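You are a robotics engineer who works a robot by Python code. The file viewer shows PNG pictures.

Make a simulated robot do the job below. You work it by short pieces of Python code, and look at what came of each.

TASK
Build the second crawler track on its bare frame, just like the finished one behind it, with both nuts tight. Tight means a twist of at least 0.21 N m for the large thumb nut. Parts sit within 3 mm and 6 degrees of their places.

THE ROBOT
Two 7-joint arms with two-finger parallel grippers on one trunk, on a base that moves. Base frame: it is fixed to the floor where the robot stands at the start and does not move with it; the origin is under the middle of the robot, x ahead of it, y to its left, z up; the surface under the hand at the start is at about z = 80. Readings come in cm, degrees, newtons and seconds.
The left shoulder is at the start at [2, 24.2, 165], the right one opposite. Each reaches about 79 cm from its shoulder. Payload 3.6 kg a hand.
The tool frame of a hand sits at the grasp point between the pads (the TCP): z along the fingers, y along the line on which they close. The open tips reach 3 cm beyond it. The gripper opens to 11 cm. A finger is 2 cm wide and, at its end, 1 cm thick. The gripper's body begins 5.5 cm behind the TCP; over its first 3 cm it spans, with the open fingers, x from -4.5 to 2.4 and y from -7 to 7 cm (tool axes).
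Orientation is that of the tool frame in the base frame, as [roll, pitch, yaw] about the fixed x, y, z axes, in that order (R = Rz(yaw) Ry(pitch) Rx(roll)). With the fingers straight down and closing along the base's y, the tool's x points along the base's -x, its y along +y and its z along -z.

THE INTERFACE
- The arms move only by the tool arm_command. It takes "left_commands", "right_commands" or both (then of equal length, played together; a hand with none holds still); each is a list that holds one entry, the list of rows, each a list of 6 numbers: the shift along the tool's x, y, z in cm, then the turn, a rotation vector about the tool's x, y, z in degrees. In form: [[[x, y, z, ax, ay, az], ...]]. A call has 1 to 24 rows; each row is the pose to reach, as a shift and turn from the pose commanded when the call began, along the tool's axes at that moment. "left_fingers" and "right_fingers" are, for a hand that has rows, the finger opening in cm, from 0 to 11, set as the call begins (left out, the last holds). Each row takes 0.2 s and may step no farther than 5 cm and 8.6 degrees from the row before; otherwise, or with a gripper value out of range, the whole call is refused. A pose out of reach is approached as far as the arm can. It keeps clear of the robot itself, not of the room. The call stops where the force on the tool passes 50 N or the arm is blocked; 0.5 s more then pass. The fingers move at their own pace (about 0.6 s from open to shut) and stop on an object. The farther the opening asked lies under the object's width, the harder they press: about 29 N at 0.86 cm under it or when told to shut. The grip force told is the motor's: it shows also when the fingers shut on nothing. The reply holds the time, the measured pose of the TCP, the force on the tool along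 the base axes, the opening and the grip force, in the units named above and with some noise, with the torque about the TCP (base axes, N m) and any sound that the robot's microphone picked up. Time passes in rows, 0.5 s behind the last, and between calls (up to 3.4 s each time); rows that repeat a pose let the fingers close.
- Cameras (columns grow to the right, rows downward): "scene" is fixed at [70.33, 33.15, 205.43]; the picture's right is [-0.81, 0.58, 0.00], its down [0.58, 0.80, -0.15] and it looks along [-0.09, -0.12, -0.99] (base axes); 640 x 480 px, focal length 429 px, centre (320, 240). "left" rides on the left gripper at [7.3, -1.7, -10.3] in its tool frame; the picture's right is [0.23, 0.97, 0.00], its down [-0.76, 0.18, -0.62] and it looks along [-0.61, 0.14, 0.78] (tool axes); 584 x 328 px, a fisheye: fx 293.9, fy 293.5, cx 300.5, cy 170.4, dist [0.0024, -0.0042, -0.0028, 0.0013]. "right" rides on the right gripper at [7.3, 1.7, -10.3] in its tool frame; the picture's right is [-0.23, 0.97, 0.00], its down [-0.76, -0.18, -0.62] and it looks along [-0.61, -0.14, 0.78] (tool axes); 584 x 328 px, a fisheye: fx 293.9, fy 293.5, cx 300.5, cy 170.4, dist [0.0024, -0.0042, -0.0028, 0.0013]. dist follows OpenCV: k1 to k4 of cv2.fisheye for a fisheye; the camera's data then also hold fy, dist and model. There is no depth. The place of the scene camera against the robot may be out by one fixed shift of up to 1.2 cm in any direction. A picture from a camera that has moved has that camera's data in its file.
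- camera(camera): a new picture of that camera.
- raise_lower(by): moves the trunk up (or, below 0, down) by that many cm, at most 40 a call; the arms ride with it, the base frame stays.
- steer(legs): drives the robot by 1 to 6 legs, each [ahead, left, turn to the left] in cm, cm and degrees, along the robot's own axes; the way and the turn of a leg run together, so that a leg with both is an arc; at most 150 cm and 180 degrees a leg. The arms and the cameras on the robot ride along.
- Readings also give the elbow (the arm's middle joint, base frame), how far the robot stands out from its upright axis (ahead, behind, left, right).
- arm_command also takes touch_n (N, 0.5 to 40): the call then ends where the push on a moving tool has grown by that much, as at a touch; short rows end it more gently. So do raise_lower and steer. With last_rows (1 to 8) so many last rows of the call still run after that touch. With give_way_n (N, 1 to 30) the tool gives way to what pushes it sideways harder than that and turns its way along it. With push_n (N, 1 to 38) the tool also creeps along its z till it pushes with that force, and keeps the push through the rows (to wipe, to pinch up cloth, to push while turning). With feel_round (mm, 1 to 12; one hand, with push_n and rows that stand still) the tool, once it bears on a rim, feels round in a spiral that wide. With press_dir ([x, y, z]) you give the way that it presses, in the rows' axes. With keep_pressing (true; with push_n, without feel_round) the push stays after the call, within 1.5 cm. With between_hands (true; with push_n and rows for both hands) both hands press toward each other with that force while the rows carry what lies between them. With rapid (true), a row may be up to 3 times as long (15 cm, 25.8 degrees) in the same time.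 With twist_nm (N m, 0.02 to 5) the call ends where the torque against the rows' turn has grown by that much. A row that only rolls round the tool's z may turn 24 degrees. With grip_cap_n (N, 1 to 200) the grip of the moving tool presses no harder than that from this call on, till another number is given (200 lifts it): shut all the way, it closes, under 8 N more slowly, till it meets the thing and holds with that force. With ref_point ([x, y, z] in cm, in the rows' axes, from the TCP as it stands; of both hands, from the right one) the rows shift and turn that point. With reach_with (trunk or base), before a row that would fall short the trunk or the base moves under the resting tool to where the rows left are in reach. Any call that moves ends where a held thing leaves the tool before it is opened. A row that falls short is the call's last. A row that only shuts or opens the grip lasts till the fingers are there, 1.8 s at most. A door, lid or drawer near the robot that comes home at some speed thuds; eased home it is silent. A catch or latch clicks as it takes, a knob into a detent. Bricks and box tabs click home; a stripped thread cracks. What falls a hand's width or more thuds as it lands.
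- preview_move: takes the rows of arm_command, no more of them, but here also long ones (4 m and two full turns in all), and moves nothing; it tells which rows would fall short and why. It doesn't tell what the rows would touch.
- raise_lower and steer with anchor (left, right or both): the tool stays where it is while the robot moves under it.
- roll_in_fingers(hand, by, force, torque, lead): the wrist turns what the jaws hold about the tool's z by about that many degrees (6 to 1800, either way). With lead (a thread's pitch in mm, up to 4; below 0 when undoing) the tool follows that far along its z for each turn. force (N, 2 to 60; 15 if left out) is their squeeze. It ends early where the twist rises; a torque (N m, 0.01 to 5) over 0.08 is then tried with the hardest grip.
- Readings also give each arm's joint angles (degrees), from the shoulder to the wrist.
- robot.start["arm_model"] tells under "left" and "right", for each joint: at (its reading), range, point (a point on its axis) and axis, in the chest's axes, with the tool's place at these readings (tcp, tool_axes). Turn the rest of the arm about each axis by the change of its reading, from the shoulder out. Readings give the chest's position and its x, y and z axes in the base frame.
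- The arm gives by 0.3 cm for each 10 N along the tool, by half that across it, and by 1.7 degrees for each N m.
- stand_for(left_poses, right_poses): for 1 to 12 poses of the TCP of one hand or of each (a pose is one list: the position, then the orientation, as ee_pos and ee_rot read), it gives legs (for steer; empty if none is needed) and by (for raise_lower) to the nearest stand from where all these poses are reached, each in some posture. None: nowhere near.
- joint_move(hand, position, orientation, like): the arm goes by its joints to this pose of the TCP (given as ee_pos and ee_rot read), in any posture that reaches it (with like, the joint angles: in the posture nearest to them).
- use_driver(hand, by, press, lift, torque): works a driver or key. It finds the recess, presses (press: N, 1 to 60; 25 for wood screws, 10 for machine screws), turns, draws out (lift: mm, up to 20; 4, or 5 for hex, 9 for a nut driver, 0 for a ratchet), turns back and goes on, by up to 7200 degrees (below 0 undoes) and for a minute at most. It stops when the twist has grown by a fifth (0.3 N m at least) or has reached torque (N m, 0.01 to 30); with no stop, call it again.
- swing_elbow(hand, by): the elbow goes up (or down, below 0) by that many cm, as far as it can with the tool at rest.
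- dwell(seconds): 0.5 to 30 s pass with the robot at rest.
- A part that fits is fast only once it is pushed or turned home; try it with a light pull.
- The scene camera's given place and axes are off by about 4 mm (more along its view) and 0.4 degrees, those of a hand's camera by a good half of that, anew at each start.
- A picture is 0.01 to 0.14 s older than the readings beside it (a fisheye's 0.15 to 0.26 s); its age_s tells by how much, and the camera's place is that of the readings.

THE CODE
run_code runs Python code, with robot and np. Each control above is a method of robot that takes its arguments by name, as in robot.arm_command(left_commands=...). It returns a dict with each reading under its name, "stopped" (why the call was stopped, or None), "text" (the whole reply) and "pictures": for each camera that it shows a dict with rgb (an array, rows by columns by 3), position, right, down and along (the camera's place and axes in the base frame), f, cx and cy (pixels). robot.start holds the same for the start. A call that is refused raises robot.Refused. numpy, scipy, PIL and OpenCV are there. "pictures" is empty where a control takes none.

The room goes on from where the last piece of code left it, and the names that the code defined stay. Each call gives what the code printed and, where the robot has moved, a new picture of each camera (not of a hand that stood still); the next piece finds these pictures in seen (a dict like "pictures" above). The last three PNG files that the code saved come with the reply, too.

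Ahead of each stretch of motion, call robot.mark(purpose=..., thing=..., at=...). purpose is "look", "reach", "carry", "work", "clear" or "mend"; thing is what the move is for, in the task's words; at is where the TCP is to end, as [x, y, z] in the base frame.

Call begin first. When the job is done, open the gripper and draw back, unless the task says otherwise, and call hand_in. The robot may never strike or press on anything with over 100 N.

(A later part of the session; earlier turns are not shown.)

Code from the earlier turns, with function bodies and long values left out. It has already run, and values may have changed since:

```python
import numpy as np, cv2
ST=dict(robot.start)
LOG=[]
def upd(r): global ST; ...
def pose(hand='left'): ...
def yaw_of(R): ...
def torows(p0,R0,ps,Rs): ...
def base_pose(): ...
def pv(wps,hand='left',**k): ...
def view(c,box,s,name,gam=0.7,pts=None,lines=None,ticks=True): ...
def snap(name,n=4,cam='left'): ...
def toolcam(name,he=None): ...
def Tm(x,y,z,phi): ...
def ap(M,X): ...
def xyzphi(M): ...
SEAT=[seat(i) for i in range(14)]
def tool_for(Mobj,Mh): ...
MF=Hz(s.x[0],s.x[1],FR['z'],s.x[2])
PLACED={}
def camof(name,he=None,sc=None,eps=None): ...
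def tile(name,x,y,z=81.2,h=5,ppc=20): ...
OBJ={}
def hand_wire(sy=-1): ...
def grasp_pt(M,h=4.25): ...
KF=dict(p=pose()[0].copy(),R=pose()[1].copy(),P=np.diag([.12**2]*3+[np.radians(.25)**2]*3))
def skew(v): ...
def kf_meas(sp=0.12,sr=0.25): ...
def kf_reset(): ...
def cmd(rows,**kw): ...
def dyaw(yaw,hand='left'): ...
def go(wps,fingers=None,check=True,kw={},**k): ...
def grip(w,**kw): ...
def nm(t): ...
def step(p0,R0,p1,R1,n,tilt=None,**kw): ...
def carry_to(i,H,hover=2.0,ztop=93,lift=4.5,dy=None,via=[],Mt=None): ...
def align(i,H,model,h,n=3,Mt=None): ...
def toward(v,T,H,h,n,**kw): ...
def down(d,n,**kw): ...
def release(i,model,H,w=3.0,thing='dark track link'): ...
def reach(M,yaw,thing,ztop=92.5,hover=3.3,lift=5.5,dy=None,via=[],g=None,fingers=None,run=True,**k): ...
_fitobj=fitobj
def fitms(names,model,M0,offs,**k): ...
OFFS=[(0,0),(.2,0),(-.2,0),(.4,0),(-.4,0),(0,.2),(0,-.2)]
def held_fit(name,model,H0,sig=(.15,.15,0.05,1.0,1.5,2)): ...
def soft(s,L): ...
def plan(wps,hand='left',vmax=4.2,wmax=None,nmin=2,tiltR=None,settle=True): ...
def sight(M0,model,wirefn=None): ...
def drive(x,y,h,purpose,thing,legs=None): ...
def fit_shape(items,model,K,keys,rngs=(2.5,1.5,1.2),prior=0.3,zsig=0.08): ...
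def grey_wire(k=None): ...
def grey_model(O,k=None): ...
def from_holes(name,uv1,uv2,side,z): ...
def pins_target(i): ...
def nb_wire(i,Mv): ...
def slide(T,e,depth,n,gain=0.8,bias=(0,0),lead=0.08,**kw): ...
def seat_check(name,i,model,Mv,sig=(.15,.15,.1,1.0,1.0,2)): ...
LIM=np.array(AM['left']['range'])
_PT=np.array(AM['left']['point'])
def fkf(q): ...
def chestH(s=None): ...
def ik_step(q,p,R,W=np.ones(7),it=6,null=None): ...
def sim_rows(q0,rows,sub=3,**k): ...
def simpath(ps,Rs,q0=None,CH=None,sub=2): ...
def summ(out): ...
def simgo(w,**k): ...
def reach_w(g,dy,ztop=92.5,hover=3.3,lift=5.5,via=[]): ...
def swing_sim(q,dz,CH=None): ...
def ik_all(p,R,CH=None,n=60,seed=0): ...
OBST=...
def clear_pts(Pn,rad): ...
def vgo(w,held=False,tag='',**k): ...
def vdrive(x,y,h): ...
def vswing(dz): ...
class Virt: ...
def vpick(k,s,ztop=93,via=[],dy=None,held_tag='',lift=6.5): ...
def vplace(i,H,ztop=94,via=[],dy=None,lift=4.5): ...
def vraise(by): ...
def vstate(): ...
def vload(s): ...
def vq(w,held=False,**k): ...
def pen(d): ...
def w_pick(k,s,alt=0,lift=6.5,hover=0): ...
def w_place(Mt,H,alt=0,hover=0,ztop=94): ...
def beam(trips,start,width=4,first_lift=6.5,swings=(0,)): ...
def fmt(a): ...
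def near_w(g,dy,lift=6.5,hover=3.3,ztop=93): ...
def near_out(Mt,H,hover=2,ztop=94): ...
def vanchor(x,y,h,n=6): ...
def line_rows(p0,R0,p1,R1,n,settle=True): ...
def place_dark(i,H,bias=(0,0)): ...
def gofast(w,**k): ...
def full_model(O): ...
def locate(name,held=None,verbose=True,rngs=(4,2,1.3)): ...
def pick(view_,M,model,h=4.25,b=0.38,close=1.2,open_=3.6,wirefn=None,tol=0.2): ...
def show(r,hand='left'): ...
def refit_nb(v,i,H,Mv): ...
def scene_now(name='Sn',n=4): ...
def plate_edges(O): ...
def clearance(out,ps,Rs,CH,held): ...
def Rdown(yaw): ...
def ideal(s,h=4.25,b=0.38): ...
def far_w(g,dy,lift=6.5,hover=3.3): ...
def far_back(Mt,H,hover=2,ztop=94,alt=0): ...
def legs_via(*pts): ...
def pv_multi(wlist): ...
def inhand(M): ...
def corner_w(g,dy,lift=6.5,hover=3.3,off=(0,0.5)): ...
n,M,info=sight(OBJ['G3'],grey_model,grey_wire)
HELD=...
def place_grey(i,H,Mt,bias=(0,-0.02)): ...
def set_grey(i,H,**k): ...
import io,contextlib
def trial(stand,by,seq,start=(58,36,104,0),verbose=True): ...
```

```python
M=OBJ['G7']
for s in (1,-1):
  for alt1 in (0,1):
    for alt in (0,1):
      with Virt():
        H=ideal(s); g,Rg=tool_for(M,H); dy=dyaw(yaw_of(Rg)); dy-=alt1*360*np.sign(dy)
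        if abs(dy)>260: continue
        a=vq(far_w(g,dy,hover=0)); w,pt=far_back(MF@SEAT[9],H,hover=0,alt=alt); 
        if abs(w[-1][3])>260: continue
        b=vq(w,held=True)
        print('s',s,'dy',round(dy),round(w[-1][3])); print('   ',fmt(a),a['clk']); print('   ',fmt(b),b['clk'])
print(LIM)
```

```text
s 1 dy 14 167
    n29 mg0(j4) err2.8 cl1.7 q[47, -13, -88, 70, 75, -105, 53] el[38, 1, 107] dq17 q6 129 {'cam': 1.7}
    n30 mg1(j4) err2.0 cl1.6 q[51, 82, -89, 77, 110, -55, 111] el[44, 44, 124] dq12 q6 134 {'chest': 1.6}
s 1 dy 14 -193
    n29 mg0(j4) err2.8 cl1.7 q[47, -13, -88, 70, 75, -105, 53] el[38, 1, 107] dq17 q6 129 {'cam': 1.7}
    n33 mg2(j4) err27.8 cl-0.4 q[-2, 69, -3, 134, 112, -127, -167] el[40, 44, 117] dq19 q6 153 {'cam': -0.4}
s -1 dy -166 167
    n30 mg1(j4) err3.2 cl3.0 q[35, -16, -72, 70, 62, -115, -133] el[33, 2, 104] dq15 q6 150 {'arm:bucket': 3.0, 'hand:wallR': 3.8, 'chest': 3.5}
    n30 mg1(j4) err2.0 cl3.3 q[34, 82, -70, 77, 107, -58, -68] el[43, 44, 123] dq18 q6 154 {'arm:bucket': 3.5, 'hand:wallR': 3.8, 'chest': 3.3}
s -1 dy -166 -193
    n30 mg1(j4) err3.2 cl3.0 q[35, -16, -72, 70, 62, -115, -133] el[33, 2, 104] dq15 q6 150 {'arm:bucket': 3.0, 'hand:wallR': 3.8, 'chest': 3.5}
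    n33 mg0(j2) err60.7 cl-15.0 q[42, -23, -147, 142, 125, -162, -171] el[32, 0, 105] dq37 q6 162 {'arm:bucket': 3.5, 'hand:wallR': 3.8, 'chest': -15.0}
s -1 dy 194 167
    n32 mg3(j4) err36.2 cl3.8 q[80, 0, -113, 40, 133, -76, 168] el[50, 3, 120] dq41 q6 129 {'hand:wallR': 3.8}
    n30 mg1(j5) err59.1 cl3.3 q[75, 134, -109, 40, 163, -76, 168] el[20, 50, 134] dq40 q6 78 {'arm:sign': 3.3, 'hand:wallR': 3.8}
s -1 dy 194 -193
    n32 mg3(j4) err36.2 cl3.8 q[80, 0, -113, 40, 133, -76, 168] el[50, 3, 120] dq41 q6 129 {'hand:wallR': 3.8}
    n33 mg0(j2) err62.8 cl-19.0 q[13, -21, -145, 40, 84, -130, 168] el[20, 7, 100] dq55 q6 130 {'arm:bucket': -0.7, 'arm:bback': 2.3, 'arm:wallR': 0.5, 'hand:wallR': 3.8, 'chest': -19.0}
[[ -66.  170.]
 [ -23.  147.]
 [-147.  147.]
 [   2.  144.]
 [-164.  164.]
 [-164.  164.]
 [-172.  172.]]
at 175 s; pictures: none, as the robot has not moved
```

```python
def g7_in(g,dy,hover=3.3,xc=44):
    p=KF['p']
    return [[p[0],p[1],p[2]+3,0],[p[0],p[1],p[2]+6.8,0],[58,24,101,dy*.22],[xc+2,-3,106,dy*.6],[36,-21,105,dy*.93],[g[0]+0.5,g[1]-0.8,96,dy],[g[0],g[1]-0.3*(hover>0),g[2]+hover,dy]]
def g7_out(Mt,H,hover=4.3,alt=0,xc=44):
    pt,Rt=tool_for(Mt,H); dy=dyaw(yaw_of(Rt)); dy-=alt*360*np.sign(dy); p=KF['p']
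    return [[p[0],p[1]-0.2,p[2]+4,0],[p[0]+0.5,p[1]-0.8,97,0],[36,-22,106,dy*.08],[xc+2,-3,106.5,dy*.42],[59,24,100,dy*.88],[pt[0],pt[1]-1,94,dy],[pt[0],pt[1],pt[2]+hover,dy]],pt
M=OBJ['G7']; keep={}
for s in (1,-1):
      with Virt():
        H=ideal(s); g,Rg=tool_for(M,H); dy=dyaw(yaw_of(Rg))
        a=vq(g7_in(g,dy,hover=0)); w,pt=g7_out(MF@SEAT[9],H,hover=0); 
        b=vq(w,held=True); keep[s]=vstate()
        print('s',s,'dy',round(dy),round(w[-1][3])); print('   ',fmt(a),a['clk']); print('   ',fmt(b),b['clk'])
```

```text
s 1 dy 14 167
    n28 mg10(j2) err0.0 cl4.0 q[50, -13, -91, 70, 78, -102, 54] el[39, 0, 108] dq12 q6 125 {}
    n30 mg10(j2) err0.0 cl3.7 q[54, 82, -94, 77, 110, -55, 110] el[44, 44, 124] dq8 q6 126 {'hand:brk': 3.7}
s -1 dy -166 167
    n30 mg8(j2) err0.0 cl3.1 q[37, -15, -75, 70, 65, -113, -132] el[34, 2, 104] dq13 q6 143 {'arm:bucket': 3.1}
    n30 mg6(j2) err0.0 cl3.7 q[23, 81, -57, 77, 106, -61, -68] el[43, 44, 122] dq16 q6 157 {'arm:bucket': 3.7, 'hand:brk': 3.7}
at 175 s; pictures: none, as the robot has not moved
```

```python
def c_in(g,dy,lift=6.8,hover=3.3,zt=96):
    p=KF['p']; head=[[p[0],p[1],p[2]+3,0],[p[0],p[1],p[2]+lift,0],[69.5,p[1]-12,zt,dy*.15]] if lift else []
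    return head+[[70,-10,zt,dy*.82],[g[0]+np.clip((70-g[0])*.25,-2.5,2),g[1]+3,93,dy],[g[0],g[1],g[2]+hover+(1.5 if hover else 4),dy],[g[0],g[1],g[2]+hover,dy]]
def c_out(Mt,H,hover=4.3,alt=0,zt=96):
    pt,Rt=tool_for(Mt,H); dy=dyaw(yaw_of(Rt)); dy-=alt*360*np.sign(dy); p=KF['p']
    return [[p[0],p[1],p[2]+3.5,0],[p[0]+np.clip((70-p[0])*.25,-2.5,2),p[1]+3,93,0],[70,-10,zt,dy*.18],[69.5,15,zt,dy*.75],[pt[0],pt[1]-3,94.5,dy],[pt[0],pt[1],pt[2]+hover+2,dy],[pt[0],pt[1],pt[2]+hover,dy]],pt
def trial(stand,by,seq,start=(58,36,105,-110),st=None,by2=None):
    with Virt():
        vload(st); p=KF['p']; a=vq([[p[0],p[1],p[2]+3,0],[p[0],p[1],p[2]+6.8,0],[63,38,100,start[3]*.4],list(start)]); res=[('out',a)]
        with contextlib.redirect_stdout(io.StringIO()): vdrive(*stand)
        if by: vraise(by)
        print('stand',stand,by,'tool',KF['p'].round(1),round(yaw_of(KF['R'])),'shoulder',ap(chestH(),_PT[1]).round(1))
        first=True
        for nme,s,i in seq:
            M=OBJ[nme]; H=ideal(s); g,Rg=tool_for(M,H); dy=dyaw(yaw_of(Rg))
            w=c_in(g,dy,lift=0 if first else 6.8,hover=0)
            first=False
            a=vq(w); res.append((nme,a))
            w,pt=c_out(MF@SEAT[i],H,hover=0); a=vq(w,held=True); res.append((i,a))
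        end=vstate()
    for k,a in res: print('  ',k,fmt(a),{k_:v for k_,v in a['clk'].items() if v<3})
    return end
for stand,by in [((9.5,-4,-60),-9),((9.5,-4.8,-62),-7)]:
    e_=trial(stand,by,[('D7',1,6),('G5',-1,7),('G6',1,5)],st=keep[1])
```

```text
stand (9.5, -4, -60) -9 tool [69.9  0.7 96. ] 113 shoulder [ 33.9   2.  119.4]
   out n17 mg30(j4) err0.0 cl4.0 q[71, 109, -82, 114, 117, -88, 25] el[33, 49, 132] dq7 q6 88 {}
   D7 n12 mg6(j4) err0.0 cl2.6 q[76, 36, -70, 24, 104, -92, -6] el[60, -12, 110] dq16 q6 105 {'hand:wallB': 2.6}
   6 n21 mg10(j2) err0.0 cl2.6 q[102, 134, -119, 76, 115, -76, -111] el[45, 31, 117] dq16 q6 106 {'hand:wallB': 2.6}
   G5 n19 mg9(j2) err0.0 cl3.1 q[63, 66, -75, 97, 100, -89, -22] el[64, 5, 111] dq9 q6 99 {}
   7 n22 mg8(j2) err0.0 cl3.0 q[85, 134, -122, 87, 120, -58, 6] el[45, 31, 123] dq7 q6 99 {}
   G6 n22 mg9(j2) err0.0 cl0.6 q[50, 40, -42, 82, 93, -118, 130] el[59, -5, 102] dq14 q6 127 {'arm:bucket': 0.9, 'arm:wallR': 1.5, 'hand:wallR': 0.6}
   5 n23 mg14(j2) err0.0 cl0.6 q[94, 125, -126, 62, 131, -67, -97] el[49, 29, 119] dq24 q6 128 {'arm:bucket': 1.3, 'arm:wallR': 1.6, 'hand:wallR': 0.6}
stand (9.5, -4.8, -62) -7 tool [70.  -2.2 98. ] 111 shoulder [ 33.9   0.8 121.5]
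   out n17 mg30(j4) err0.0 cl4.0 q[71, 109, -82, 114, 117, -88, 25] el[33, 49, 132] dq7 q6 88 {}
   D7 n12 mg6(j4) err0.0 cl2.6 q[73, 39, -74, 24, 107, -88, -8] el[61, -12, 112] dq15 q6 98 {'hand:wallB': 2.6}
   6 n21 mg9(j2) err0.0 cl2.6 q[104, 135, -123, 71, 115, -73, -116] el[46, 30, 118] dq16 q6 99 {'hand:wallB': 2.6}
   G5 n19 mg9(j2) err0.0 cl3.1 q[64, 69, -81, 97, 98, -81, -24] el[64, 4, 114] dq9 q6 92 {}
   7 n22 mg8(j2) err0.0 cl3.0 q[87, 134, -127, 83, 121, -55, 1] el[46, 30, 123] dq7 q6 92 {}
   G6 n22 mg9(j2) err0.0 cl0.6 q[48, 45, -47, 82, 92, -109, 128] el[60, -5, 105] dq11 q6 118 {'arm:wallR': 1.5, 'hand:wallR': 0.6}
   5 n23 mg14(j2) err0.0 cl0.6 q[100, 126, -132, 56, 132, -67, -101] el[50, 28, 119] dq18 q6 118 {'arm:wallR': 1.6, 'hand:wallR': 0.6}
at 175 s; pictures: none, as the robot has not moved
```

```python
def go(wps,fingers=None,check=True,kw={},late=None,split=None,**k):
    if check:
        n,t=pv(wps,'left',**k)
        if not t.startswith('every row is in reach'): raise RuntimeError('preview: '+t)
    p0,R0,ps,Rs=plan(wps,'left',**k); idx=np.arange(len(ps))
    chs=np.array_split(idx,int(np.ceil(len(ps)/24))) if split is None else [idx[:split]]+np.array_split(idx[split:],int(np.ceil((len(ps)-split)/24)))
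    for j,ch in enumerate(chs):
        a=dict(kw)
        if fingers is not None: a['left_fingers']=fingers
        if late is not None and j>0: a['left_fingers']=late
        r=cmd(torows(KF['p'],KF['R'],ps[ch],[Rs[i] for i in ch]),**a)
        if r['stopped']: break
    show(r); print('   rows',len(ps),'innov',KF.get('innov')); return r
M=OBJ['G7']; H=ideal(1); g,Rg=tool_for(M,H); dy=dyaw(yaw_of(Rg)); w=g7_in(g,dy)
_,_,ps,_=plan(w); print(ps[:6].round(2), len(ps))
robot.mark(purpose='reach',thing='grey track link',at=[round(float(a),1) for a in g])
r=go(w,late=3.6)
n,M,info=sight(OBJ['G7'],grey_model,grey_wire)
```

```text
[[66.75 46.61 86.64]
 [66.75 46.61 89.2 ]
 [66.08 44.89 92.21]
 [64.75 41.44 94.05]
 [63.37 37.87 95.61]
 [61.97 34.25 97.03]] 28
t=181.7 stop:  | pos [28.94, -26.95, 87.74] rot [180.0, 0.2, 87.6] F [-0.5, 0.5, 0.4] T [0.02, -0.03, 0.03] w 3.56 gf 0.1 q [56, -13, -92, 75, 85, -106, 59] el [40, -1, 110]
   rows 28 innov [ 0.03 -0.16  0.35 -0.2   0.01 -0.13]
seen [ 28.65 -26.42  79.9   -1.86] {'n': 121, 'nvis': 157, 'med': 0.3, 'inl': 92, 'dx': [-0.05, 0.12, 0.06, -0.02, 0.05, 0.42]}
at 182 s; pictures: scene, left, c.png
```

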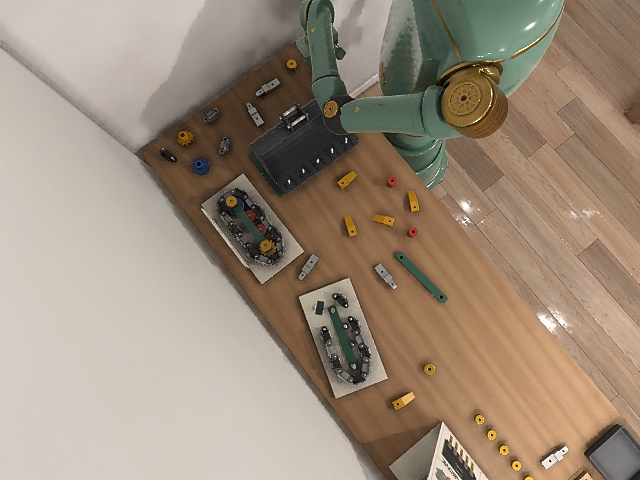

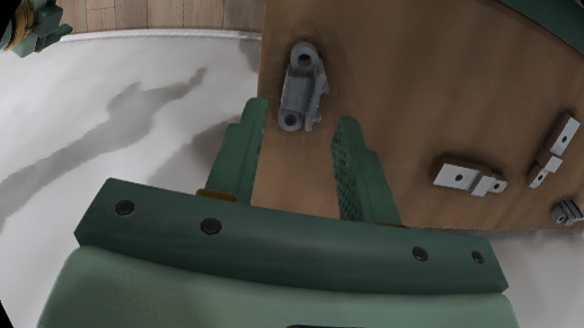

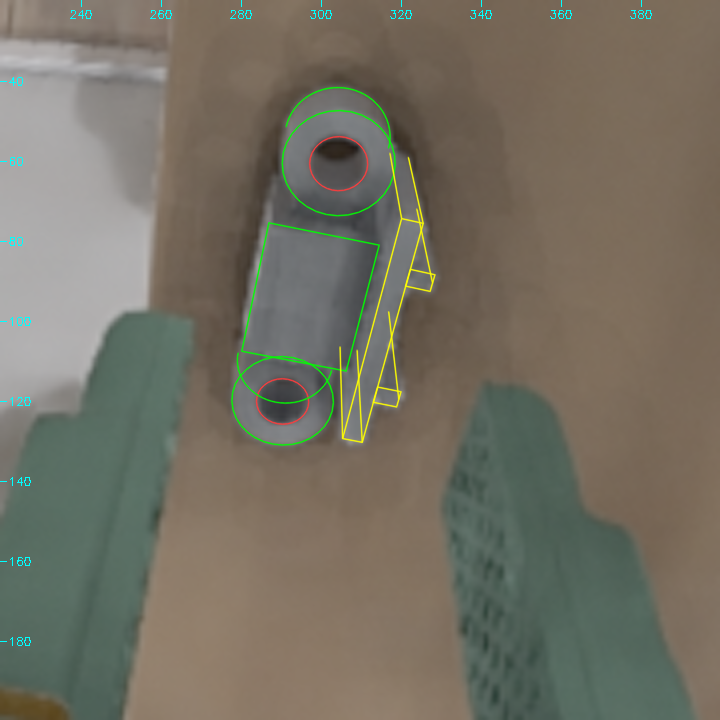

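```python
scene_now('S7',8); nG7=n
HELD=pick(n,M,grey_model,wirefn=grey_wire)
```

```text
t=182.9 stop:  | pos [29.02, -26.45, 84.05] rot [179.9, 0.0, 88.2] F [-0.6, 0.0, -0.3] T [0.03, -0.01, -0.01] w 3.56 gf 0.0 q [52, -13, -94, 70, 80, -100, 54] el [39, 0, 108]
before closing [-0.01 -0.49  4.41] [0.1 0.3 0.2] 104 0.29 82
t=183.5 stop:  | pos [29.13, -26.45, 83.91] rot [179.9, 0.2, 88.2] F [1.0, -0.5, 0.4] T [0.03, -0.01, -0.01] w 2.28 gf 29.0 q [52, -13, -94, 70, 80, -100, 54] el [39, 0, 108]
held (array([-0.22, -0.36,  4.38]), array([ 0.2, -1.3,  0. ])) {'n': 66, 'nvis': 132, 'med': 0.27, 'inl': 54, 'dx': [-0.0, 0.02, 0.04, -0.2, -1.27, -0.02]}
HELD (array([-0.22, -0.36,  4.38]), array([0., 0., 0.]))
at 184 s; pictures: scene, left, a.png
```

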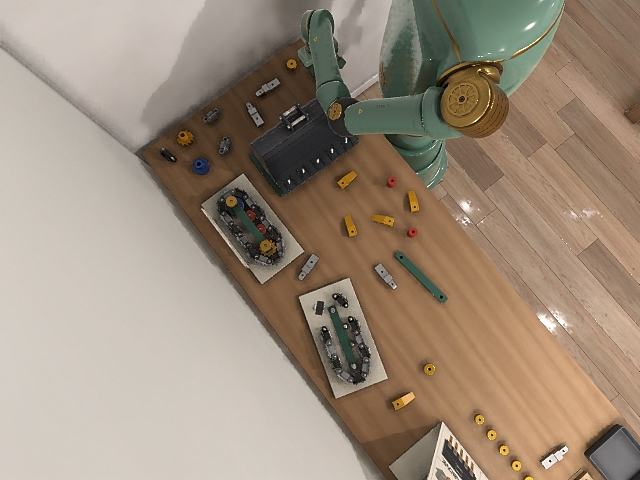

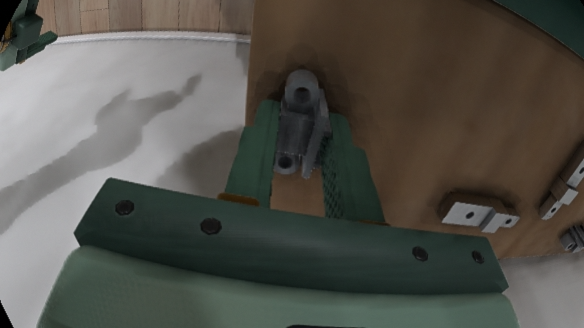

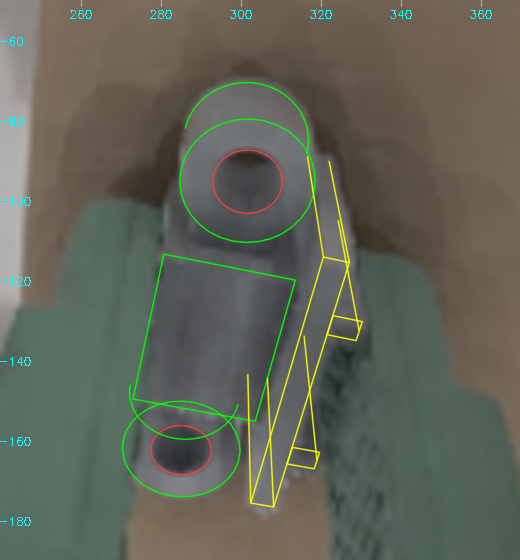

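```python
print(OFFS)
n=nm('h'); snap(n,8)
for z0 in (4.15,4.25,4.38):
  for x0 in (-0.25,-0.1,0.05):
    H0=ideal(1); H0[0,3]=x0; H0[2,3]=z0
    H3,info=_fitobj(n,grey_model,H0,sig=(.3,.1,.15,.3,.3,.5),frame='tool',rngs=(3,2,1.2)); print(z0,x0,inhand(H3),info['n'],info['med'],info['inl'])
view(toolcam(n),(240,50,370,190),5,'a.png',gam=0.5)
```

```text
[(0, 0), (0.2, 0), (-0.2, 0), (0.4, 0), (-0.4, 0), (0, 0.2), (0, -0.2)]
4.15 -0.25 (array([-0.06, -0.37,  4.15]), array([-0. ,  0.2,  0. ])) 86 0.28 69
4.15 -0.1 (array([-0.06, -0.37,  4.15]), array([-0. ,  0.2,  0. ])) 86 0.28 69
4.15 0.05 (array([-0.06, -0.37,  4.15]), array([-0. ,  0.2,  0. ])) 86 0.27 69
4.25 -0.25 (array([-0.06, -0.37,  4.16]), array([-0. ,  0.2,  0. ])) 86 0.29 67
4.25 -0.1 (array([-0.06, -0.37,  4.16]), array([-0. ,  0.2,  0. ])) 86 0.29 69
4.25 0.05 (array([-0.06, -0.37,  4.16]), array([-0. ,  0.2,  0. ])) 86 0.29 69
4.38 -0.25 (array([-0.07, -0.37,  4.18]), array([-0. ,  0.1,  0. ])) 85 0.3 67
4.38 -0.1 (array([-0.07, -0.37,  4.17]), array([-0. ,  0.2,  0. ])) 86 0.29 67
4.38 0.05 (array([ 0.06, -0.4 ,  4.3 ]), array([-0.1, -0. ,  0. ])) 37 0.33 32
at 184 s; pictures: a.png
```

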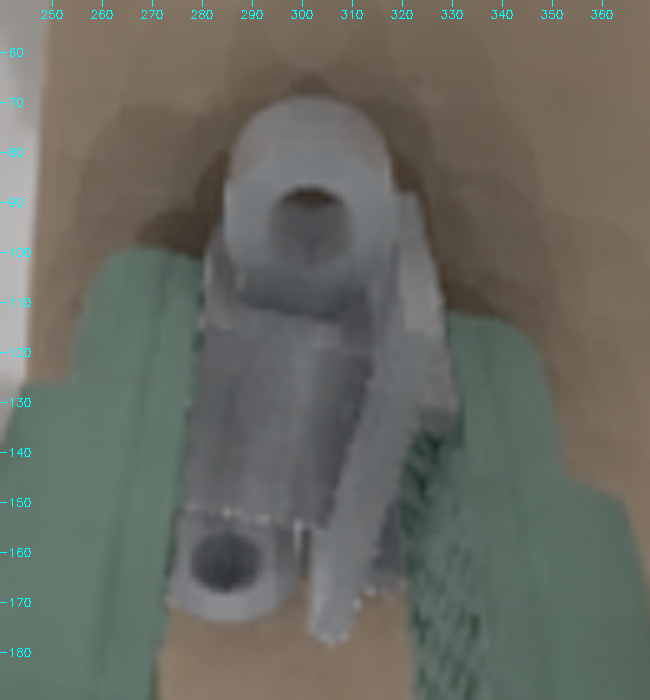

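```python
def held_fit(name,model,H0,sig=(.25,.12,0.15,.4,.4,.7)):
    best=None
    for dz in (0,-0.15,0.15):
        Hh=H0.copy(); Hh[2,3]+=dz
        M,info=fitms(name,model,Hh,[(0,0),(.2,0),(-.2,0)],sig=sig,frame='tool',rngs=(3,2,1.2)); sc=info['inl']-10*info['med']
        if best is None or sc>best[0]: best=(sc,M,info)
    print('held',inhand(best[1]),best[2]); return best[1]
HELD=ideal(1); HELD[:3,3]=[-0.06,-0.37,4.16]
w,pt=g7_out(MF@SEAT[9],HELD); print(np.round(w,1))
robot.mark(purpose='carry',thing='grey track link',at=[round(float(a),1) for a in pt])
r=go(w)
v=nm('p'); snap(v); H3=held_fit(v,grey_model,HELD); Mv=locate(v,(HELD,grey_model))
view(camof(v),(220,20,400,200),4,'b.png',gam=0.55,lines=nb_wire(9,Mv))
```

```text
[[ 29.1 -26.6  88.    0. ]
 [ 29.6 -27.2  97.    0. ]
 [ 36.  -22.  106.   13.4]
 [ 46.   -3.  106.5  70.1]
 [ 59.   24.  100.  147. ]
 [ 64.8  37.7  94.  167. ]
 [ 64.8  38.7  89.5 167. ]]
t=190.2 stop:  | pos [64.75, 38.61, 89.5] rot [179.9, 0.2, -105.1] F [-0.3, 0.2, -0.5] T [-0.03, -0.02, 0.03] w 2.28 gf 29.1 q [61, 87, -94, 83, 110, -62, 115] el [43, 45, 126]
   rows 30 innov [-0.02 -0.1  -0.    0.22  0.04 -0.13]
held (array([-0.05, -0.38,  4.16]), array([ 0.3,  0.3, -0.1])) {'n': 102, 'nvis': 133, 'med': 0.27, 'inl': 80, 'dx': [0.19, -0.01, -0.15, -0.3, 0.3, 0.15]}
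frame 54 50 [-0.05, 0.18, -0.1] | with links 182 142 0.29 [0.01, -0.0, -0.01]
at 190 s; pictures: scene, left, b.png
```

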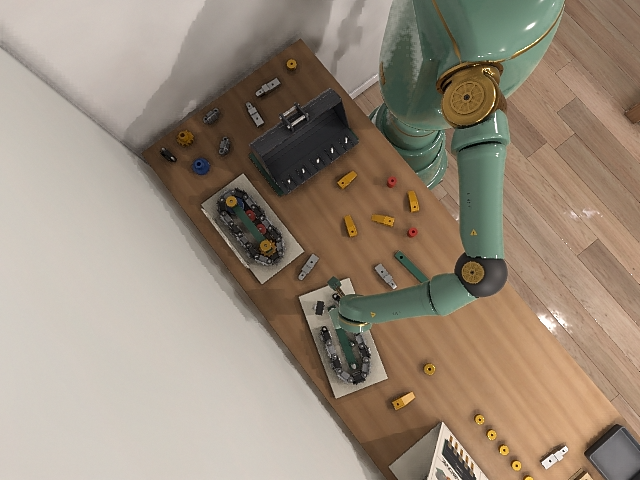

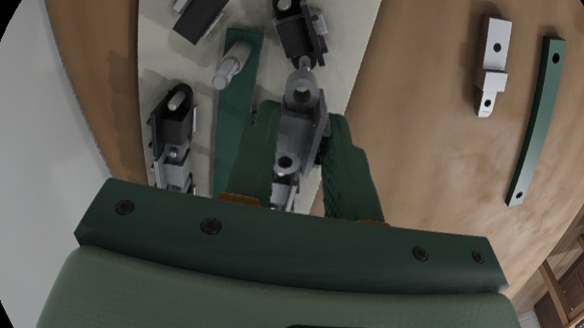

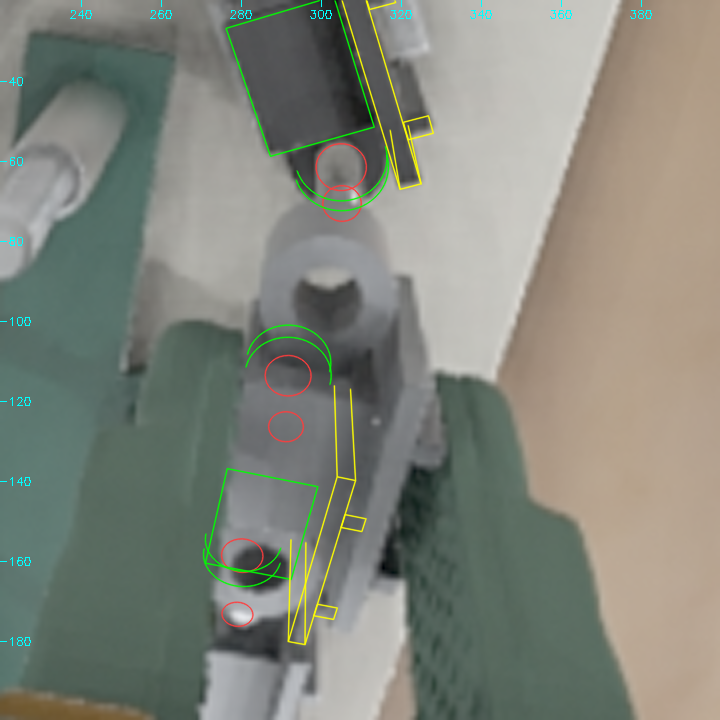

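```python
HELD[:3,3]=[-0.055,-0.375,4.16]
v,Mv,T,e,Mt=set_grey(9,HELD)
```

```text
nb 8 {'n': 79, 'nvis': 102, 'med': 0.36, 'inl': 53, 'dx': [-0.05, -0.02, 0.02, -0.07, -0.13, 0.41]}
nb 10 {'n': 17, 'nvis': 20, 'med': 0.28, 'inl': 12, 'dx': [-0.04, 0.08, -0.01, -0.07, 0.01, 0.97]}
pins [[-1.96, 0.06], [1.99, 0.06]] apart 3.95
frame 54 50 [-0.05, 0.18, -0.1] | with links 184 143 0.31 [0.01, 0.0, -0.01]
err (array([-0.03, -0.23,  4.4 ]), array([ 0. , -0.3, -0.3]))
t=191.2 stop:  | pos [64.68, 38.83, 88.22] rot [179.9, 0.2, -105.1] F [1.0, 0.4, -0.7] T [0.0, -0.04, 0.0] w 2.28 gf 29.3 q [59, 86, -95, 82, 109, -59, 113] el [43, 45, 125]
frame 54 49 [0.04, 0.15, -0.24] | with links 180 138 0.3 [0.0, 0.01, -0.01]
err (array([ 0.05, -0.06,  3.18]), array([ 0. , -0.1, -0.2]))
t=192.9 stop: stopped in row 6 (left hand): the force on the tool changed  | pos [64.49, 38.68, 86.95] rot [179.9, 0.2, -104.5] F [0.4, -0.1, -0.2] T [0.03, -0.01, 0.0] w 2.28 gf 29.5 q [58, 84, -96, 80, 109, -57, 113] el [43, 44, 125]
frame 46 40 [-0.03, 0.21, 0.05] | with links 138 104 0.27 [-0.0, 0.01, 0.0]
err (array([-0.05, -0.05,  1.71]), array([ 0. , -0.3,  0.3]))
at 193 s; pictures: scene, left, b.png
```

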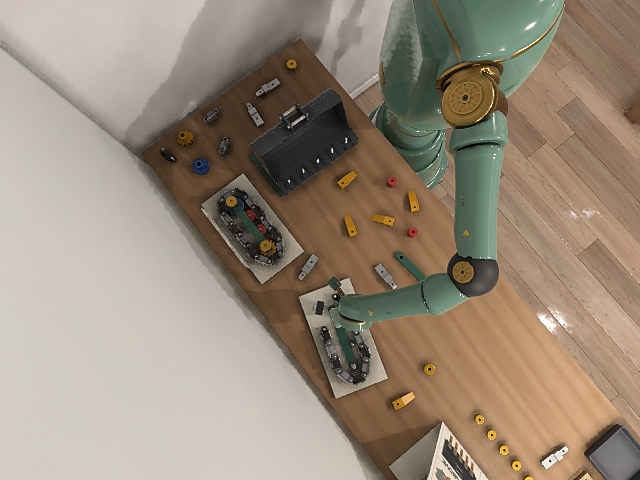

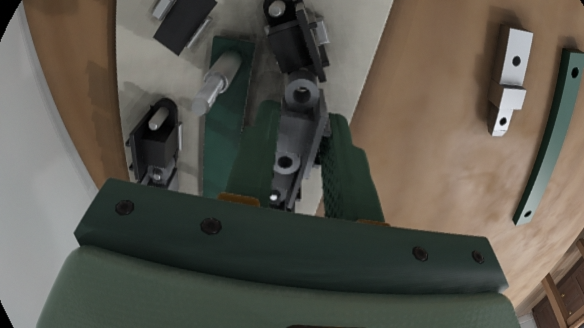

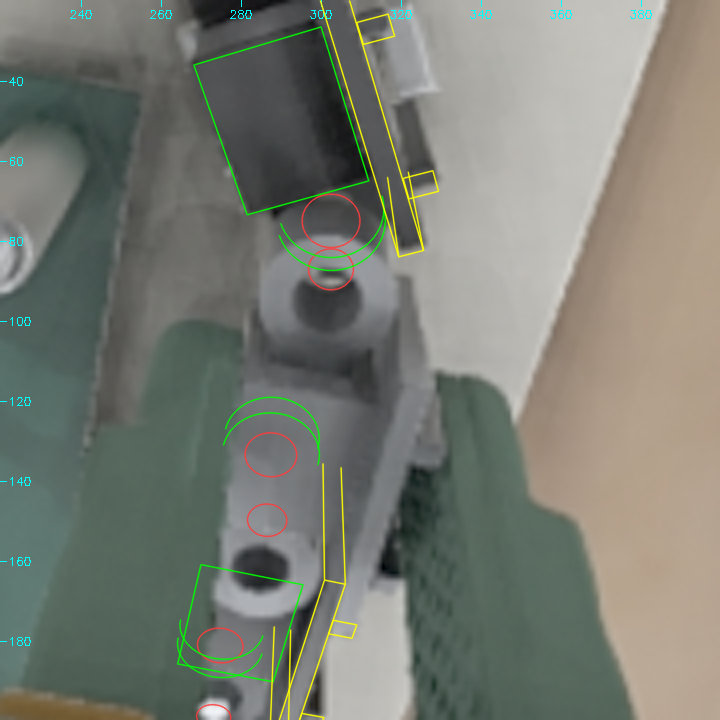

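```python
print(LOG[-1]['text']); print(np.round(LOG[-1]['rows'],2)); print(KF['p'],pose()[0])
v,Mv,T,e=align(9,HELD,grey_model,0,Mt=Mt); H3=held_fit(v,grey_model,HELD)
view(camof(v),(250,50,350,200),6,'b.png',gam=0.5)
```

```text
time: 192.9
left_ee_pos: [64.49, 38.68, 86.95]
left_ee_rot: [179.9, 0.2, -104.5]
left_force: [0.4, -0.1, -0.2]
left_torque: [0.03, -0.01, 0.0]
left_gripper_width: 2.28
left_grip_force: 29.5
left_joint angles: [58.0, 84.5, -95.5, 80.2, 109.2, -56.8, 113.2]
left_elbow: [43.35, 44.08, 125.04]
right_ee_pos: [-5.76, -23.4, 61.35]
right_ee_rot: [180.0, 0.0, 151.8]
right_force: [0.2, 1.2, -0.1]
right_torque: [0.0, 0.0, -0.04]
right_gripper_width: 11.01
right_grip_force: 0.0
right_joint angles: [-43.2, 11.5, -6.9, 83.3, 14.9, -40.6, 19.9]
right_elbow: [-19.03, -18.8, 105.69]
left joints allow a turn about the tool's z of: [280.0, -60.0]
trunk travel left (down, up): [-40.0, 36.3]
robot x, y, heading: [9.09, 0.23, -28.3]
stands out: [36.5, 31.8, 65.1, 35.7]
chest position: [11.64, -1.0, 128.72]
chest axes: [[0.8781, -0.4729, -0.0726], [0.4742, 0.8804, 0.0001], [0.0639, -0.0346, 0.9974]]
stops so far: 1
stopped in row 6 (left hand): the force on the tool changed by as much as was asked; the commanded pose now lies on the row's line, as far along as the tool got
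[[ 0.04  0.04  0.1  -0.    0.   -0.1 ]
 [ 0.04  0.04  0.24 -0.    0.   -0.1 ]
 [ 0.04  0.04  0.54 -0.    0.   -0.1 ]
 [ 0.04  0.04  1.   -0.    0.   -0.1 ]
 [ 0.04  0.04  1.5  -0.    0.   -0.1 ]
 [ 0.04  0.04  2.   -0.    0.   -0.1 ]
 [ 0.04  0.04  2.5  -0.    0.   -0.1 ]
 [ 0.04  0.04  2.96 -0.    0.   -0.1 ]
 [ 0.04  0.04  3.26 -0.    0.   -0.1 ]
 [ 0.04  0.04  3.38 -0.    0.   -0.1 ]
 [ 0.04  0.04  3.4  -0.    0.   -0.1 ]]
[64.60063905 38.74513064 86.94709084] [64.49 38.68 86.95]
frame 46 39 [-0.03, 0.21, 0.05] | with links 139 104 0.29 [-0.01, 0.01, 0.0]
err (array([-0.05, -0.05,  1.71]), array([ 0. , -0.3,  0.3]))
held (array([-0.06, -0.38,  4.18]), array([ 0.3,  0. , -0.2])) {'n': 104, 'nvis': 132, 'med': 0.23, 'inl': 89, 'dx': [0.2, -0.01, 0.13, -0.29, 0.03, 0.22]}
at 193 s; pictures: b.png
```

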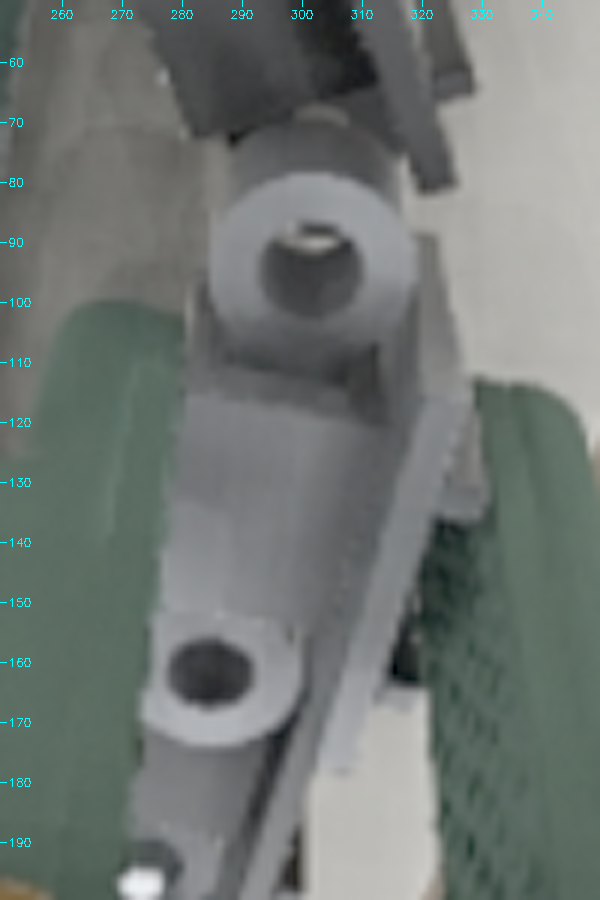

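```python
KF['p']=np.array([64.56,38.72,86.95])
r=slide(T,e,e[0][2]+0.2,6,gain=0.5,lead=0.1,touch_n=7)
v,Mv,T,e=align(9,HELD,grey_model,0,Mt=Mt)
view(camof(v),(220,20,400,200),4,'b.png',gam=0.55,lines=nb_wire(9,Mv))
```

```text
t=195.0 stop:  | pos [64.55, 38.79, 85.16] rot [-179.9, 0.1, -105.0] F [-1.0, -2.4, 4.1] T [0.01, 0.0, -0.01] w 2.28 gf 28.8 q [56, 82, -96, 77, 110, -54, 110] el [44, 44, 124]
frame 43 39 [0.03, 0.08, 0.0] | with links 101 82 0.22 [-0.01, 0.02, 0.0]
err (array([-0.01,  0.06,  0.03]), array([-0.2, -0.1,  0.1]))
at 195 s; pictures: scene, left, b.png
```

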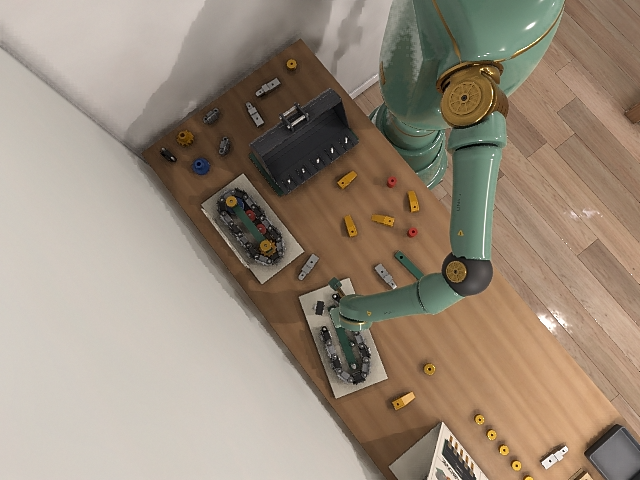

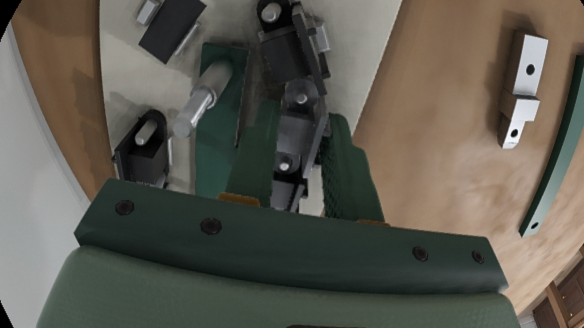

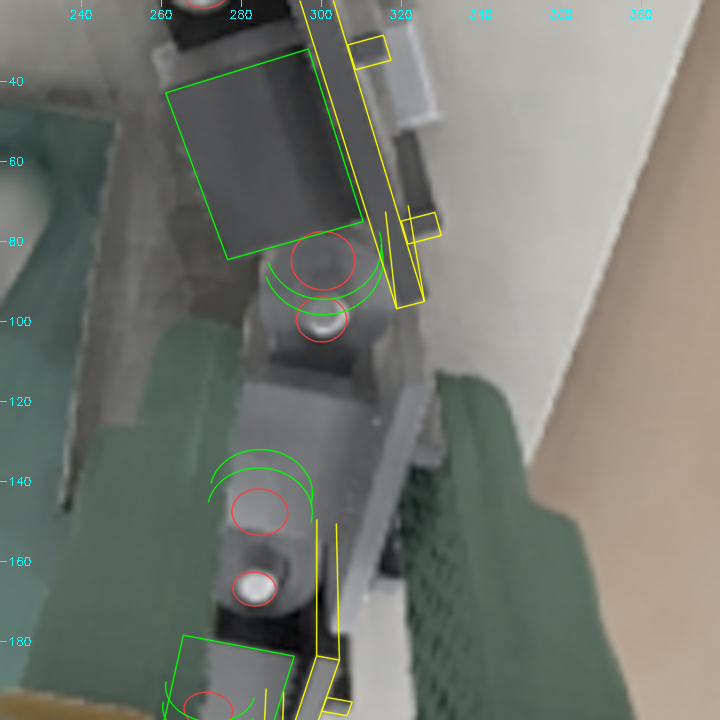

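```python
n,Mv=release(9,grey_model,HELD,w=2.9,thing='grey track link')
p=KF['p']; w=[[p[0],p[1],p[2]+3,0],[p[0],p[1],p[2]+6.8,0],[62.5,38,99,-44],[58,36,103,-110]]
robot.mark(purpose='reach',thing='dark track link',at=[58,36,103])
r=go(w)
print(legs_via((9.2,-2.1,-45),(9.35,-4.4,-62)))
st=vstate()
with Virt():
    vdrive(9.35,-4.4,-62); vraise(-8)
    M=OBJ['D7']; H=ideal(1); g,Rg=tool_for(M,H); a=vq(c_in(g,dyaw(yaw_of(Rg)),lift=0,hover=0)); print(fmt(a),a['clk'])
```

```text
t=195.9 stop:  | pos [64.56, 38.8, 85.12] rot [-179.9, 0.1, -105.0] F [0.0, 0.6, -0.1] T [0.0, -0.02, 0.0] w 2.89 gf 0.1 q [56, 82, -96, 77, 110, -54, 110] el [44, 44, 124]
seat 9 [-0.    0.07  0.12] [-0.4  0.8 -0.4] 93 0.22 78
t=199.8 stop:  | pos [57.95, 36.01, 102.85] rot [179.8, 0.0, 145.0] F [-0.1, -0.1, 0.1] T [0.0, -0.01, -0.01] w 2.89 gf 0.1 q [70, 107, -85, 114, 113, -83, 24] el [34, 49, 132]
   rows 18 innov [-0.05  0.01 -0.15  0.16 -0.11 -0.11]
[[1.48, -1.81, -16.7], [1.95, -1.25, -17.0]]
  drive -> tool [ 69.9  -1.8 103. ] 111 shoulder [ 33.    2.8 128.7]
n12 mg7(j4) err0.0 cl2.6 q[74, 39, -72, 25, 106, -89, -6] el[61, -12, 111] dq15 q6 101 {'arm:wallR': 3.8, 'arm:wallB': 3.6, 'hand:wallR': 3.7, 'hand:wallB': 2.6}
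at 200 s; pictures: scene, left
```

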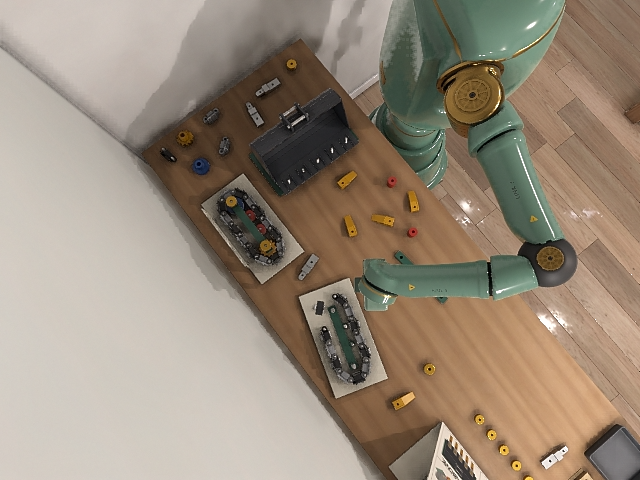

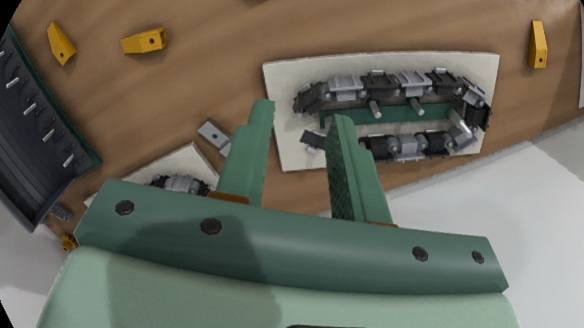

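```python
snap('m0')
r=drive(9.35,-4.4,-62,'reach','dark track link',legs=legs_via((9.2,-2.1,-45),(9.35,-4.4,-62)))
print(base_pose(), ST['stands out']); snap('m1',8)
```

```text
t=202.4 stop:  | pos [69.94, -1.87, 103.0] rot [179.9, -0.1, 111.2] F [-0.4, -1.2, 0.0] T [-0.01, 0.0, 0.01] w 2.89 gf 0.1 q [70, 107, -85, 114, 113, -83, 24] el [58, 22, 131]
[  9.68  -4.7  -62.3 ] [31.6, 30.7, 61.6, 35.7]
at 202 s; pictures: scene, right, left
```

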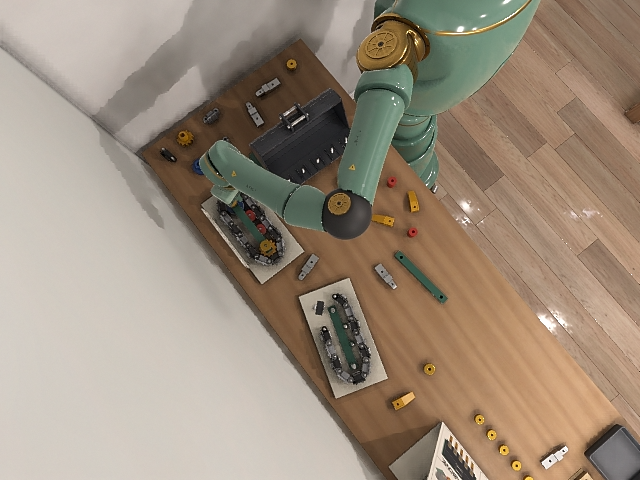

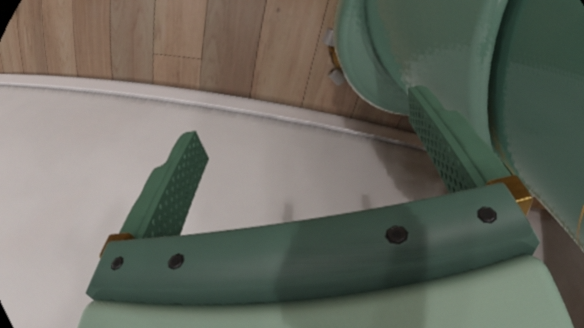

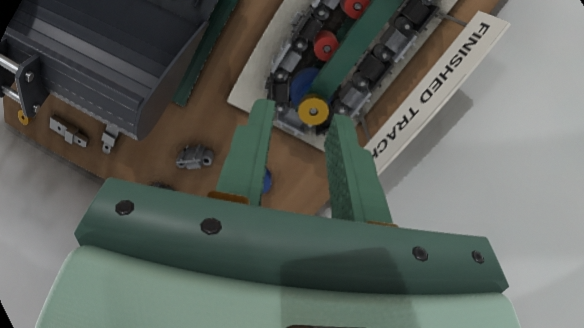

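```python
robot.mark(purpose='reach',thing='dark track link',at=[69.9,-1.9,95.5])
r=upd(robot.raise_lower(by=-7.5)); kf_reset(); show(r); print(ST['stands out'],ST['chest position'],ST['right_ee_pos']); snap('m2',8)
view(camof('m2'),(200,0,440,160),4,'b.png',gam=0.6)
M=OBJ['D7']; H=ideal(1); g,Rg=tool_for(M,H); w=c_in(g,dyaw(yaw_of(Rg)),lift=0); print(np.round(w,1))
with Virt():
    a=vq(c_in(g,dyaw(yaw_of(Rg)),lift=0,hover=0)); print(fmt(a),a['clk'])
print(pv(c_in(g,dyaw(yaw_of(Rg)),lift=0,hover=0)))
```

```text
t=203.9 stop:  | pos [69.97, -1.72, 95.57] rot [179.9, -0.1, 111.2] F [-0.3, 0.3, -0.1] T [0.02, -0.02, 0.0] w 2.89 gf 0.1 q [29, 117, -59, 116, 116, -58, 13] el [58, 18, 133]
[31.1, 30.7, 61.1, 35.0] [11.63, -8.25, 121.42] [-16.21, -15.68, 54.03]
[[ 70.  -10.   96.   -8.4]
 [ 79.3 -27.1  93.  -10.2]
 [ 81.8 -30.1  89.  -10.2]
 [ 81.8 -30.1  87.5 -10.2]]
n12 mg3(j4) err0.0 cl2.6 q[68, 33, -32, 21, 73, -96, -9] el[59, -13, 110] dq20 q6 124 {'arm:wallR': 3.8, 'arm:wallB': 3.6, 'hand:wallR': 3.7, 'hand:wallB': 2.6}
(13, 'every row is in reach')
at 204 s; pictures: scene, right, left, b.png
```

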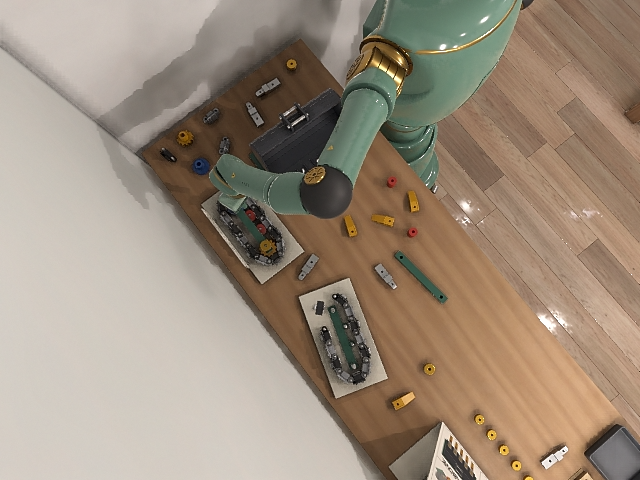

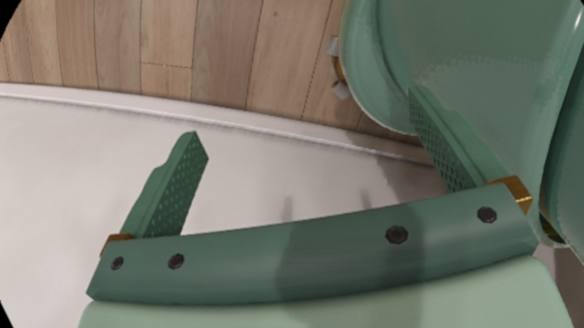

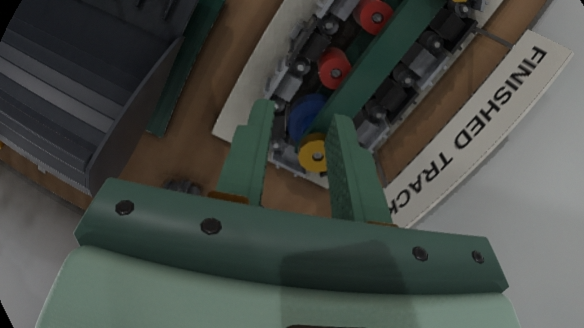

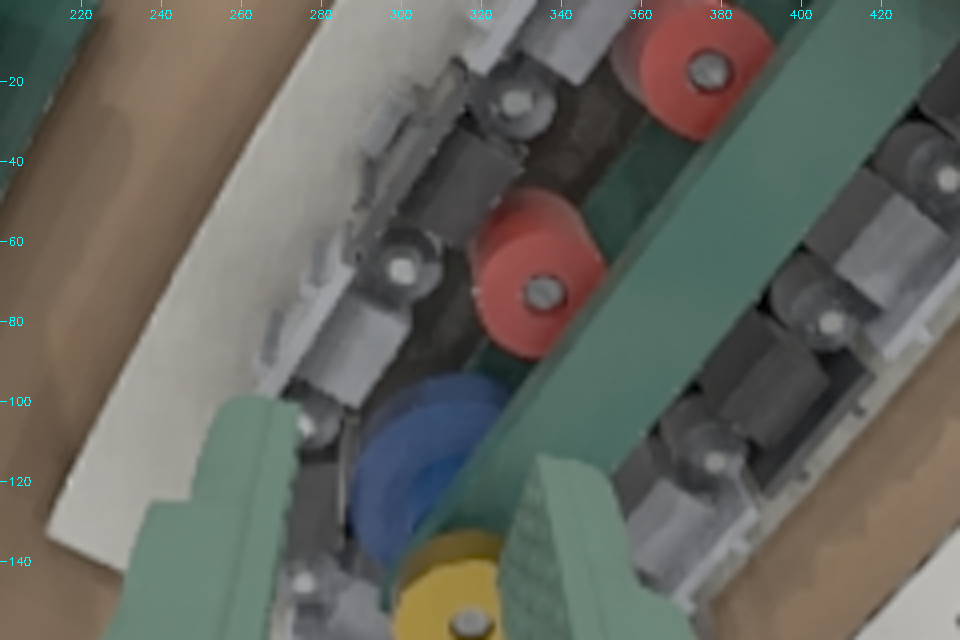

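```python
def trial2(seq,first=True,pre=None):
    res=[]
    with Virt():
        if pre: pre()
        for nme,s,i in seq:
            M=OBJ[nme]; H=ideal(s); g,Rg=tool_for(M,H); dy=dyaw(yaw_of(Rg))
            w=c_in(g,dy,lift=0 if first else 6.8,hover=0); first=False
            a=vq(w); res.append((nme,a))
            w,pt=c_out(MF@SEAT[i],H,hover=0); a=vq(w,held=True); res.append((i,a))
        end=vstate()
    for k,a in res: print('  ',k,fmt(a),{k_:v for k_,v in a['clk'].items() if v<3})
    return end
e_=trial2([('D7',1,6),('G5',-1,7),('G6',1,5)])
print(ap(chestH(),_PT[1]))
```

```text
D7 n12 mg3(j4) err0.0 cl2.6 q[68, 33, -32, 21, 73, -96, -9] el[59, -13, 110] dq20 q6 124 {'hand:wallB': 2.6}
   6 n21 mg0(j6) err0.0 cl1.6 q[-13, 33, 98, 73, 69, -137, -113] el[47, 18, 98] dq27 q6 164 {'hand:wallB': 2.6, 'cam': 1.6}
   G5 n19 mg6(j6) err0.0 cl3.1 q[27, 57, -29, 97, 93, -109, -21] el[60, 5, 105] dq31 q6 158 {}
   7 n22 mg8(j5) err0.0 cl3.0 q[60, 121, -131, 84, 156, -34, -25] el[53, 25, 128] dq25 q6 114 {}
   G6 n22 mg1(j5) err2.9 cl0.6 q[-63, 145, 20, 88, 132, -42, 106] el[61, -13, 128] dq13 q6 46 {'arm:wallR': 1.9, 'hand:wallR': 0.6}
   5 n23 mg2(j2) err1.9 cl0.6 q[96, 125, -132, 58, 134, -65, -101] el[50, 28, 120] dq17 q6 68 {'arm:wallR': 2.0, 'hand:wallR': 0.6}
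[ 33.91142956   1.31681057 121.20685176]
at 204 s; pictures: none, as the robot has not moved
```

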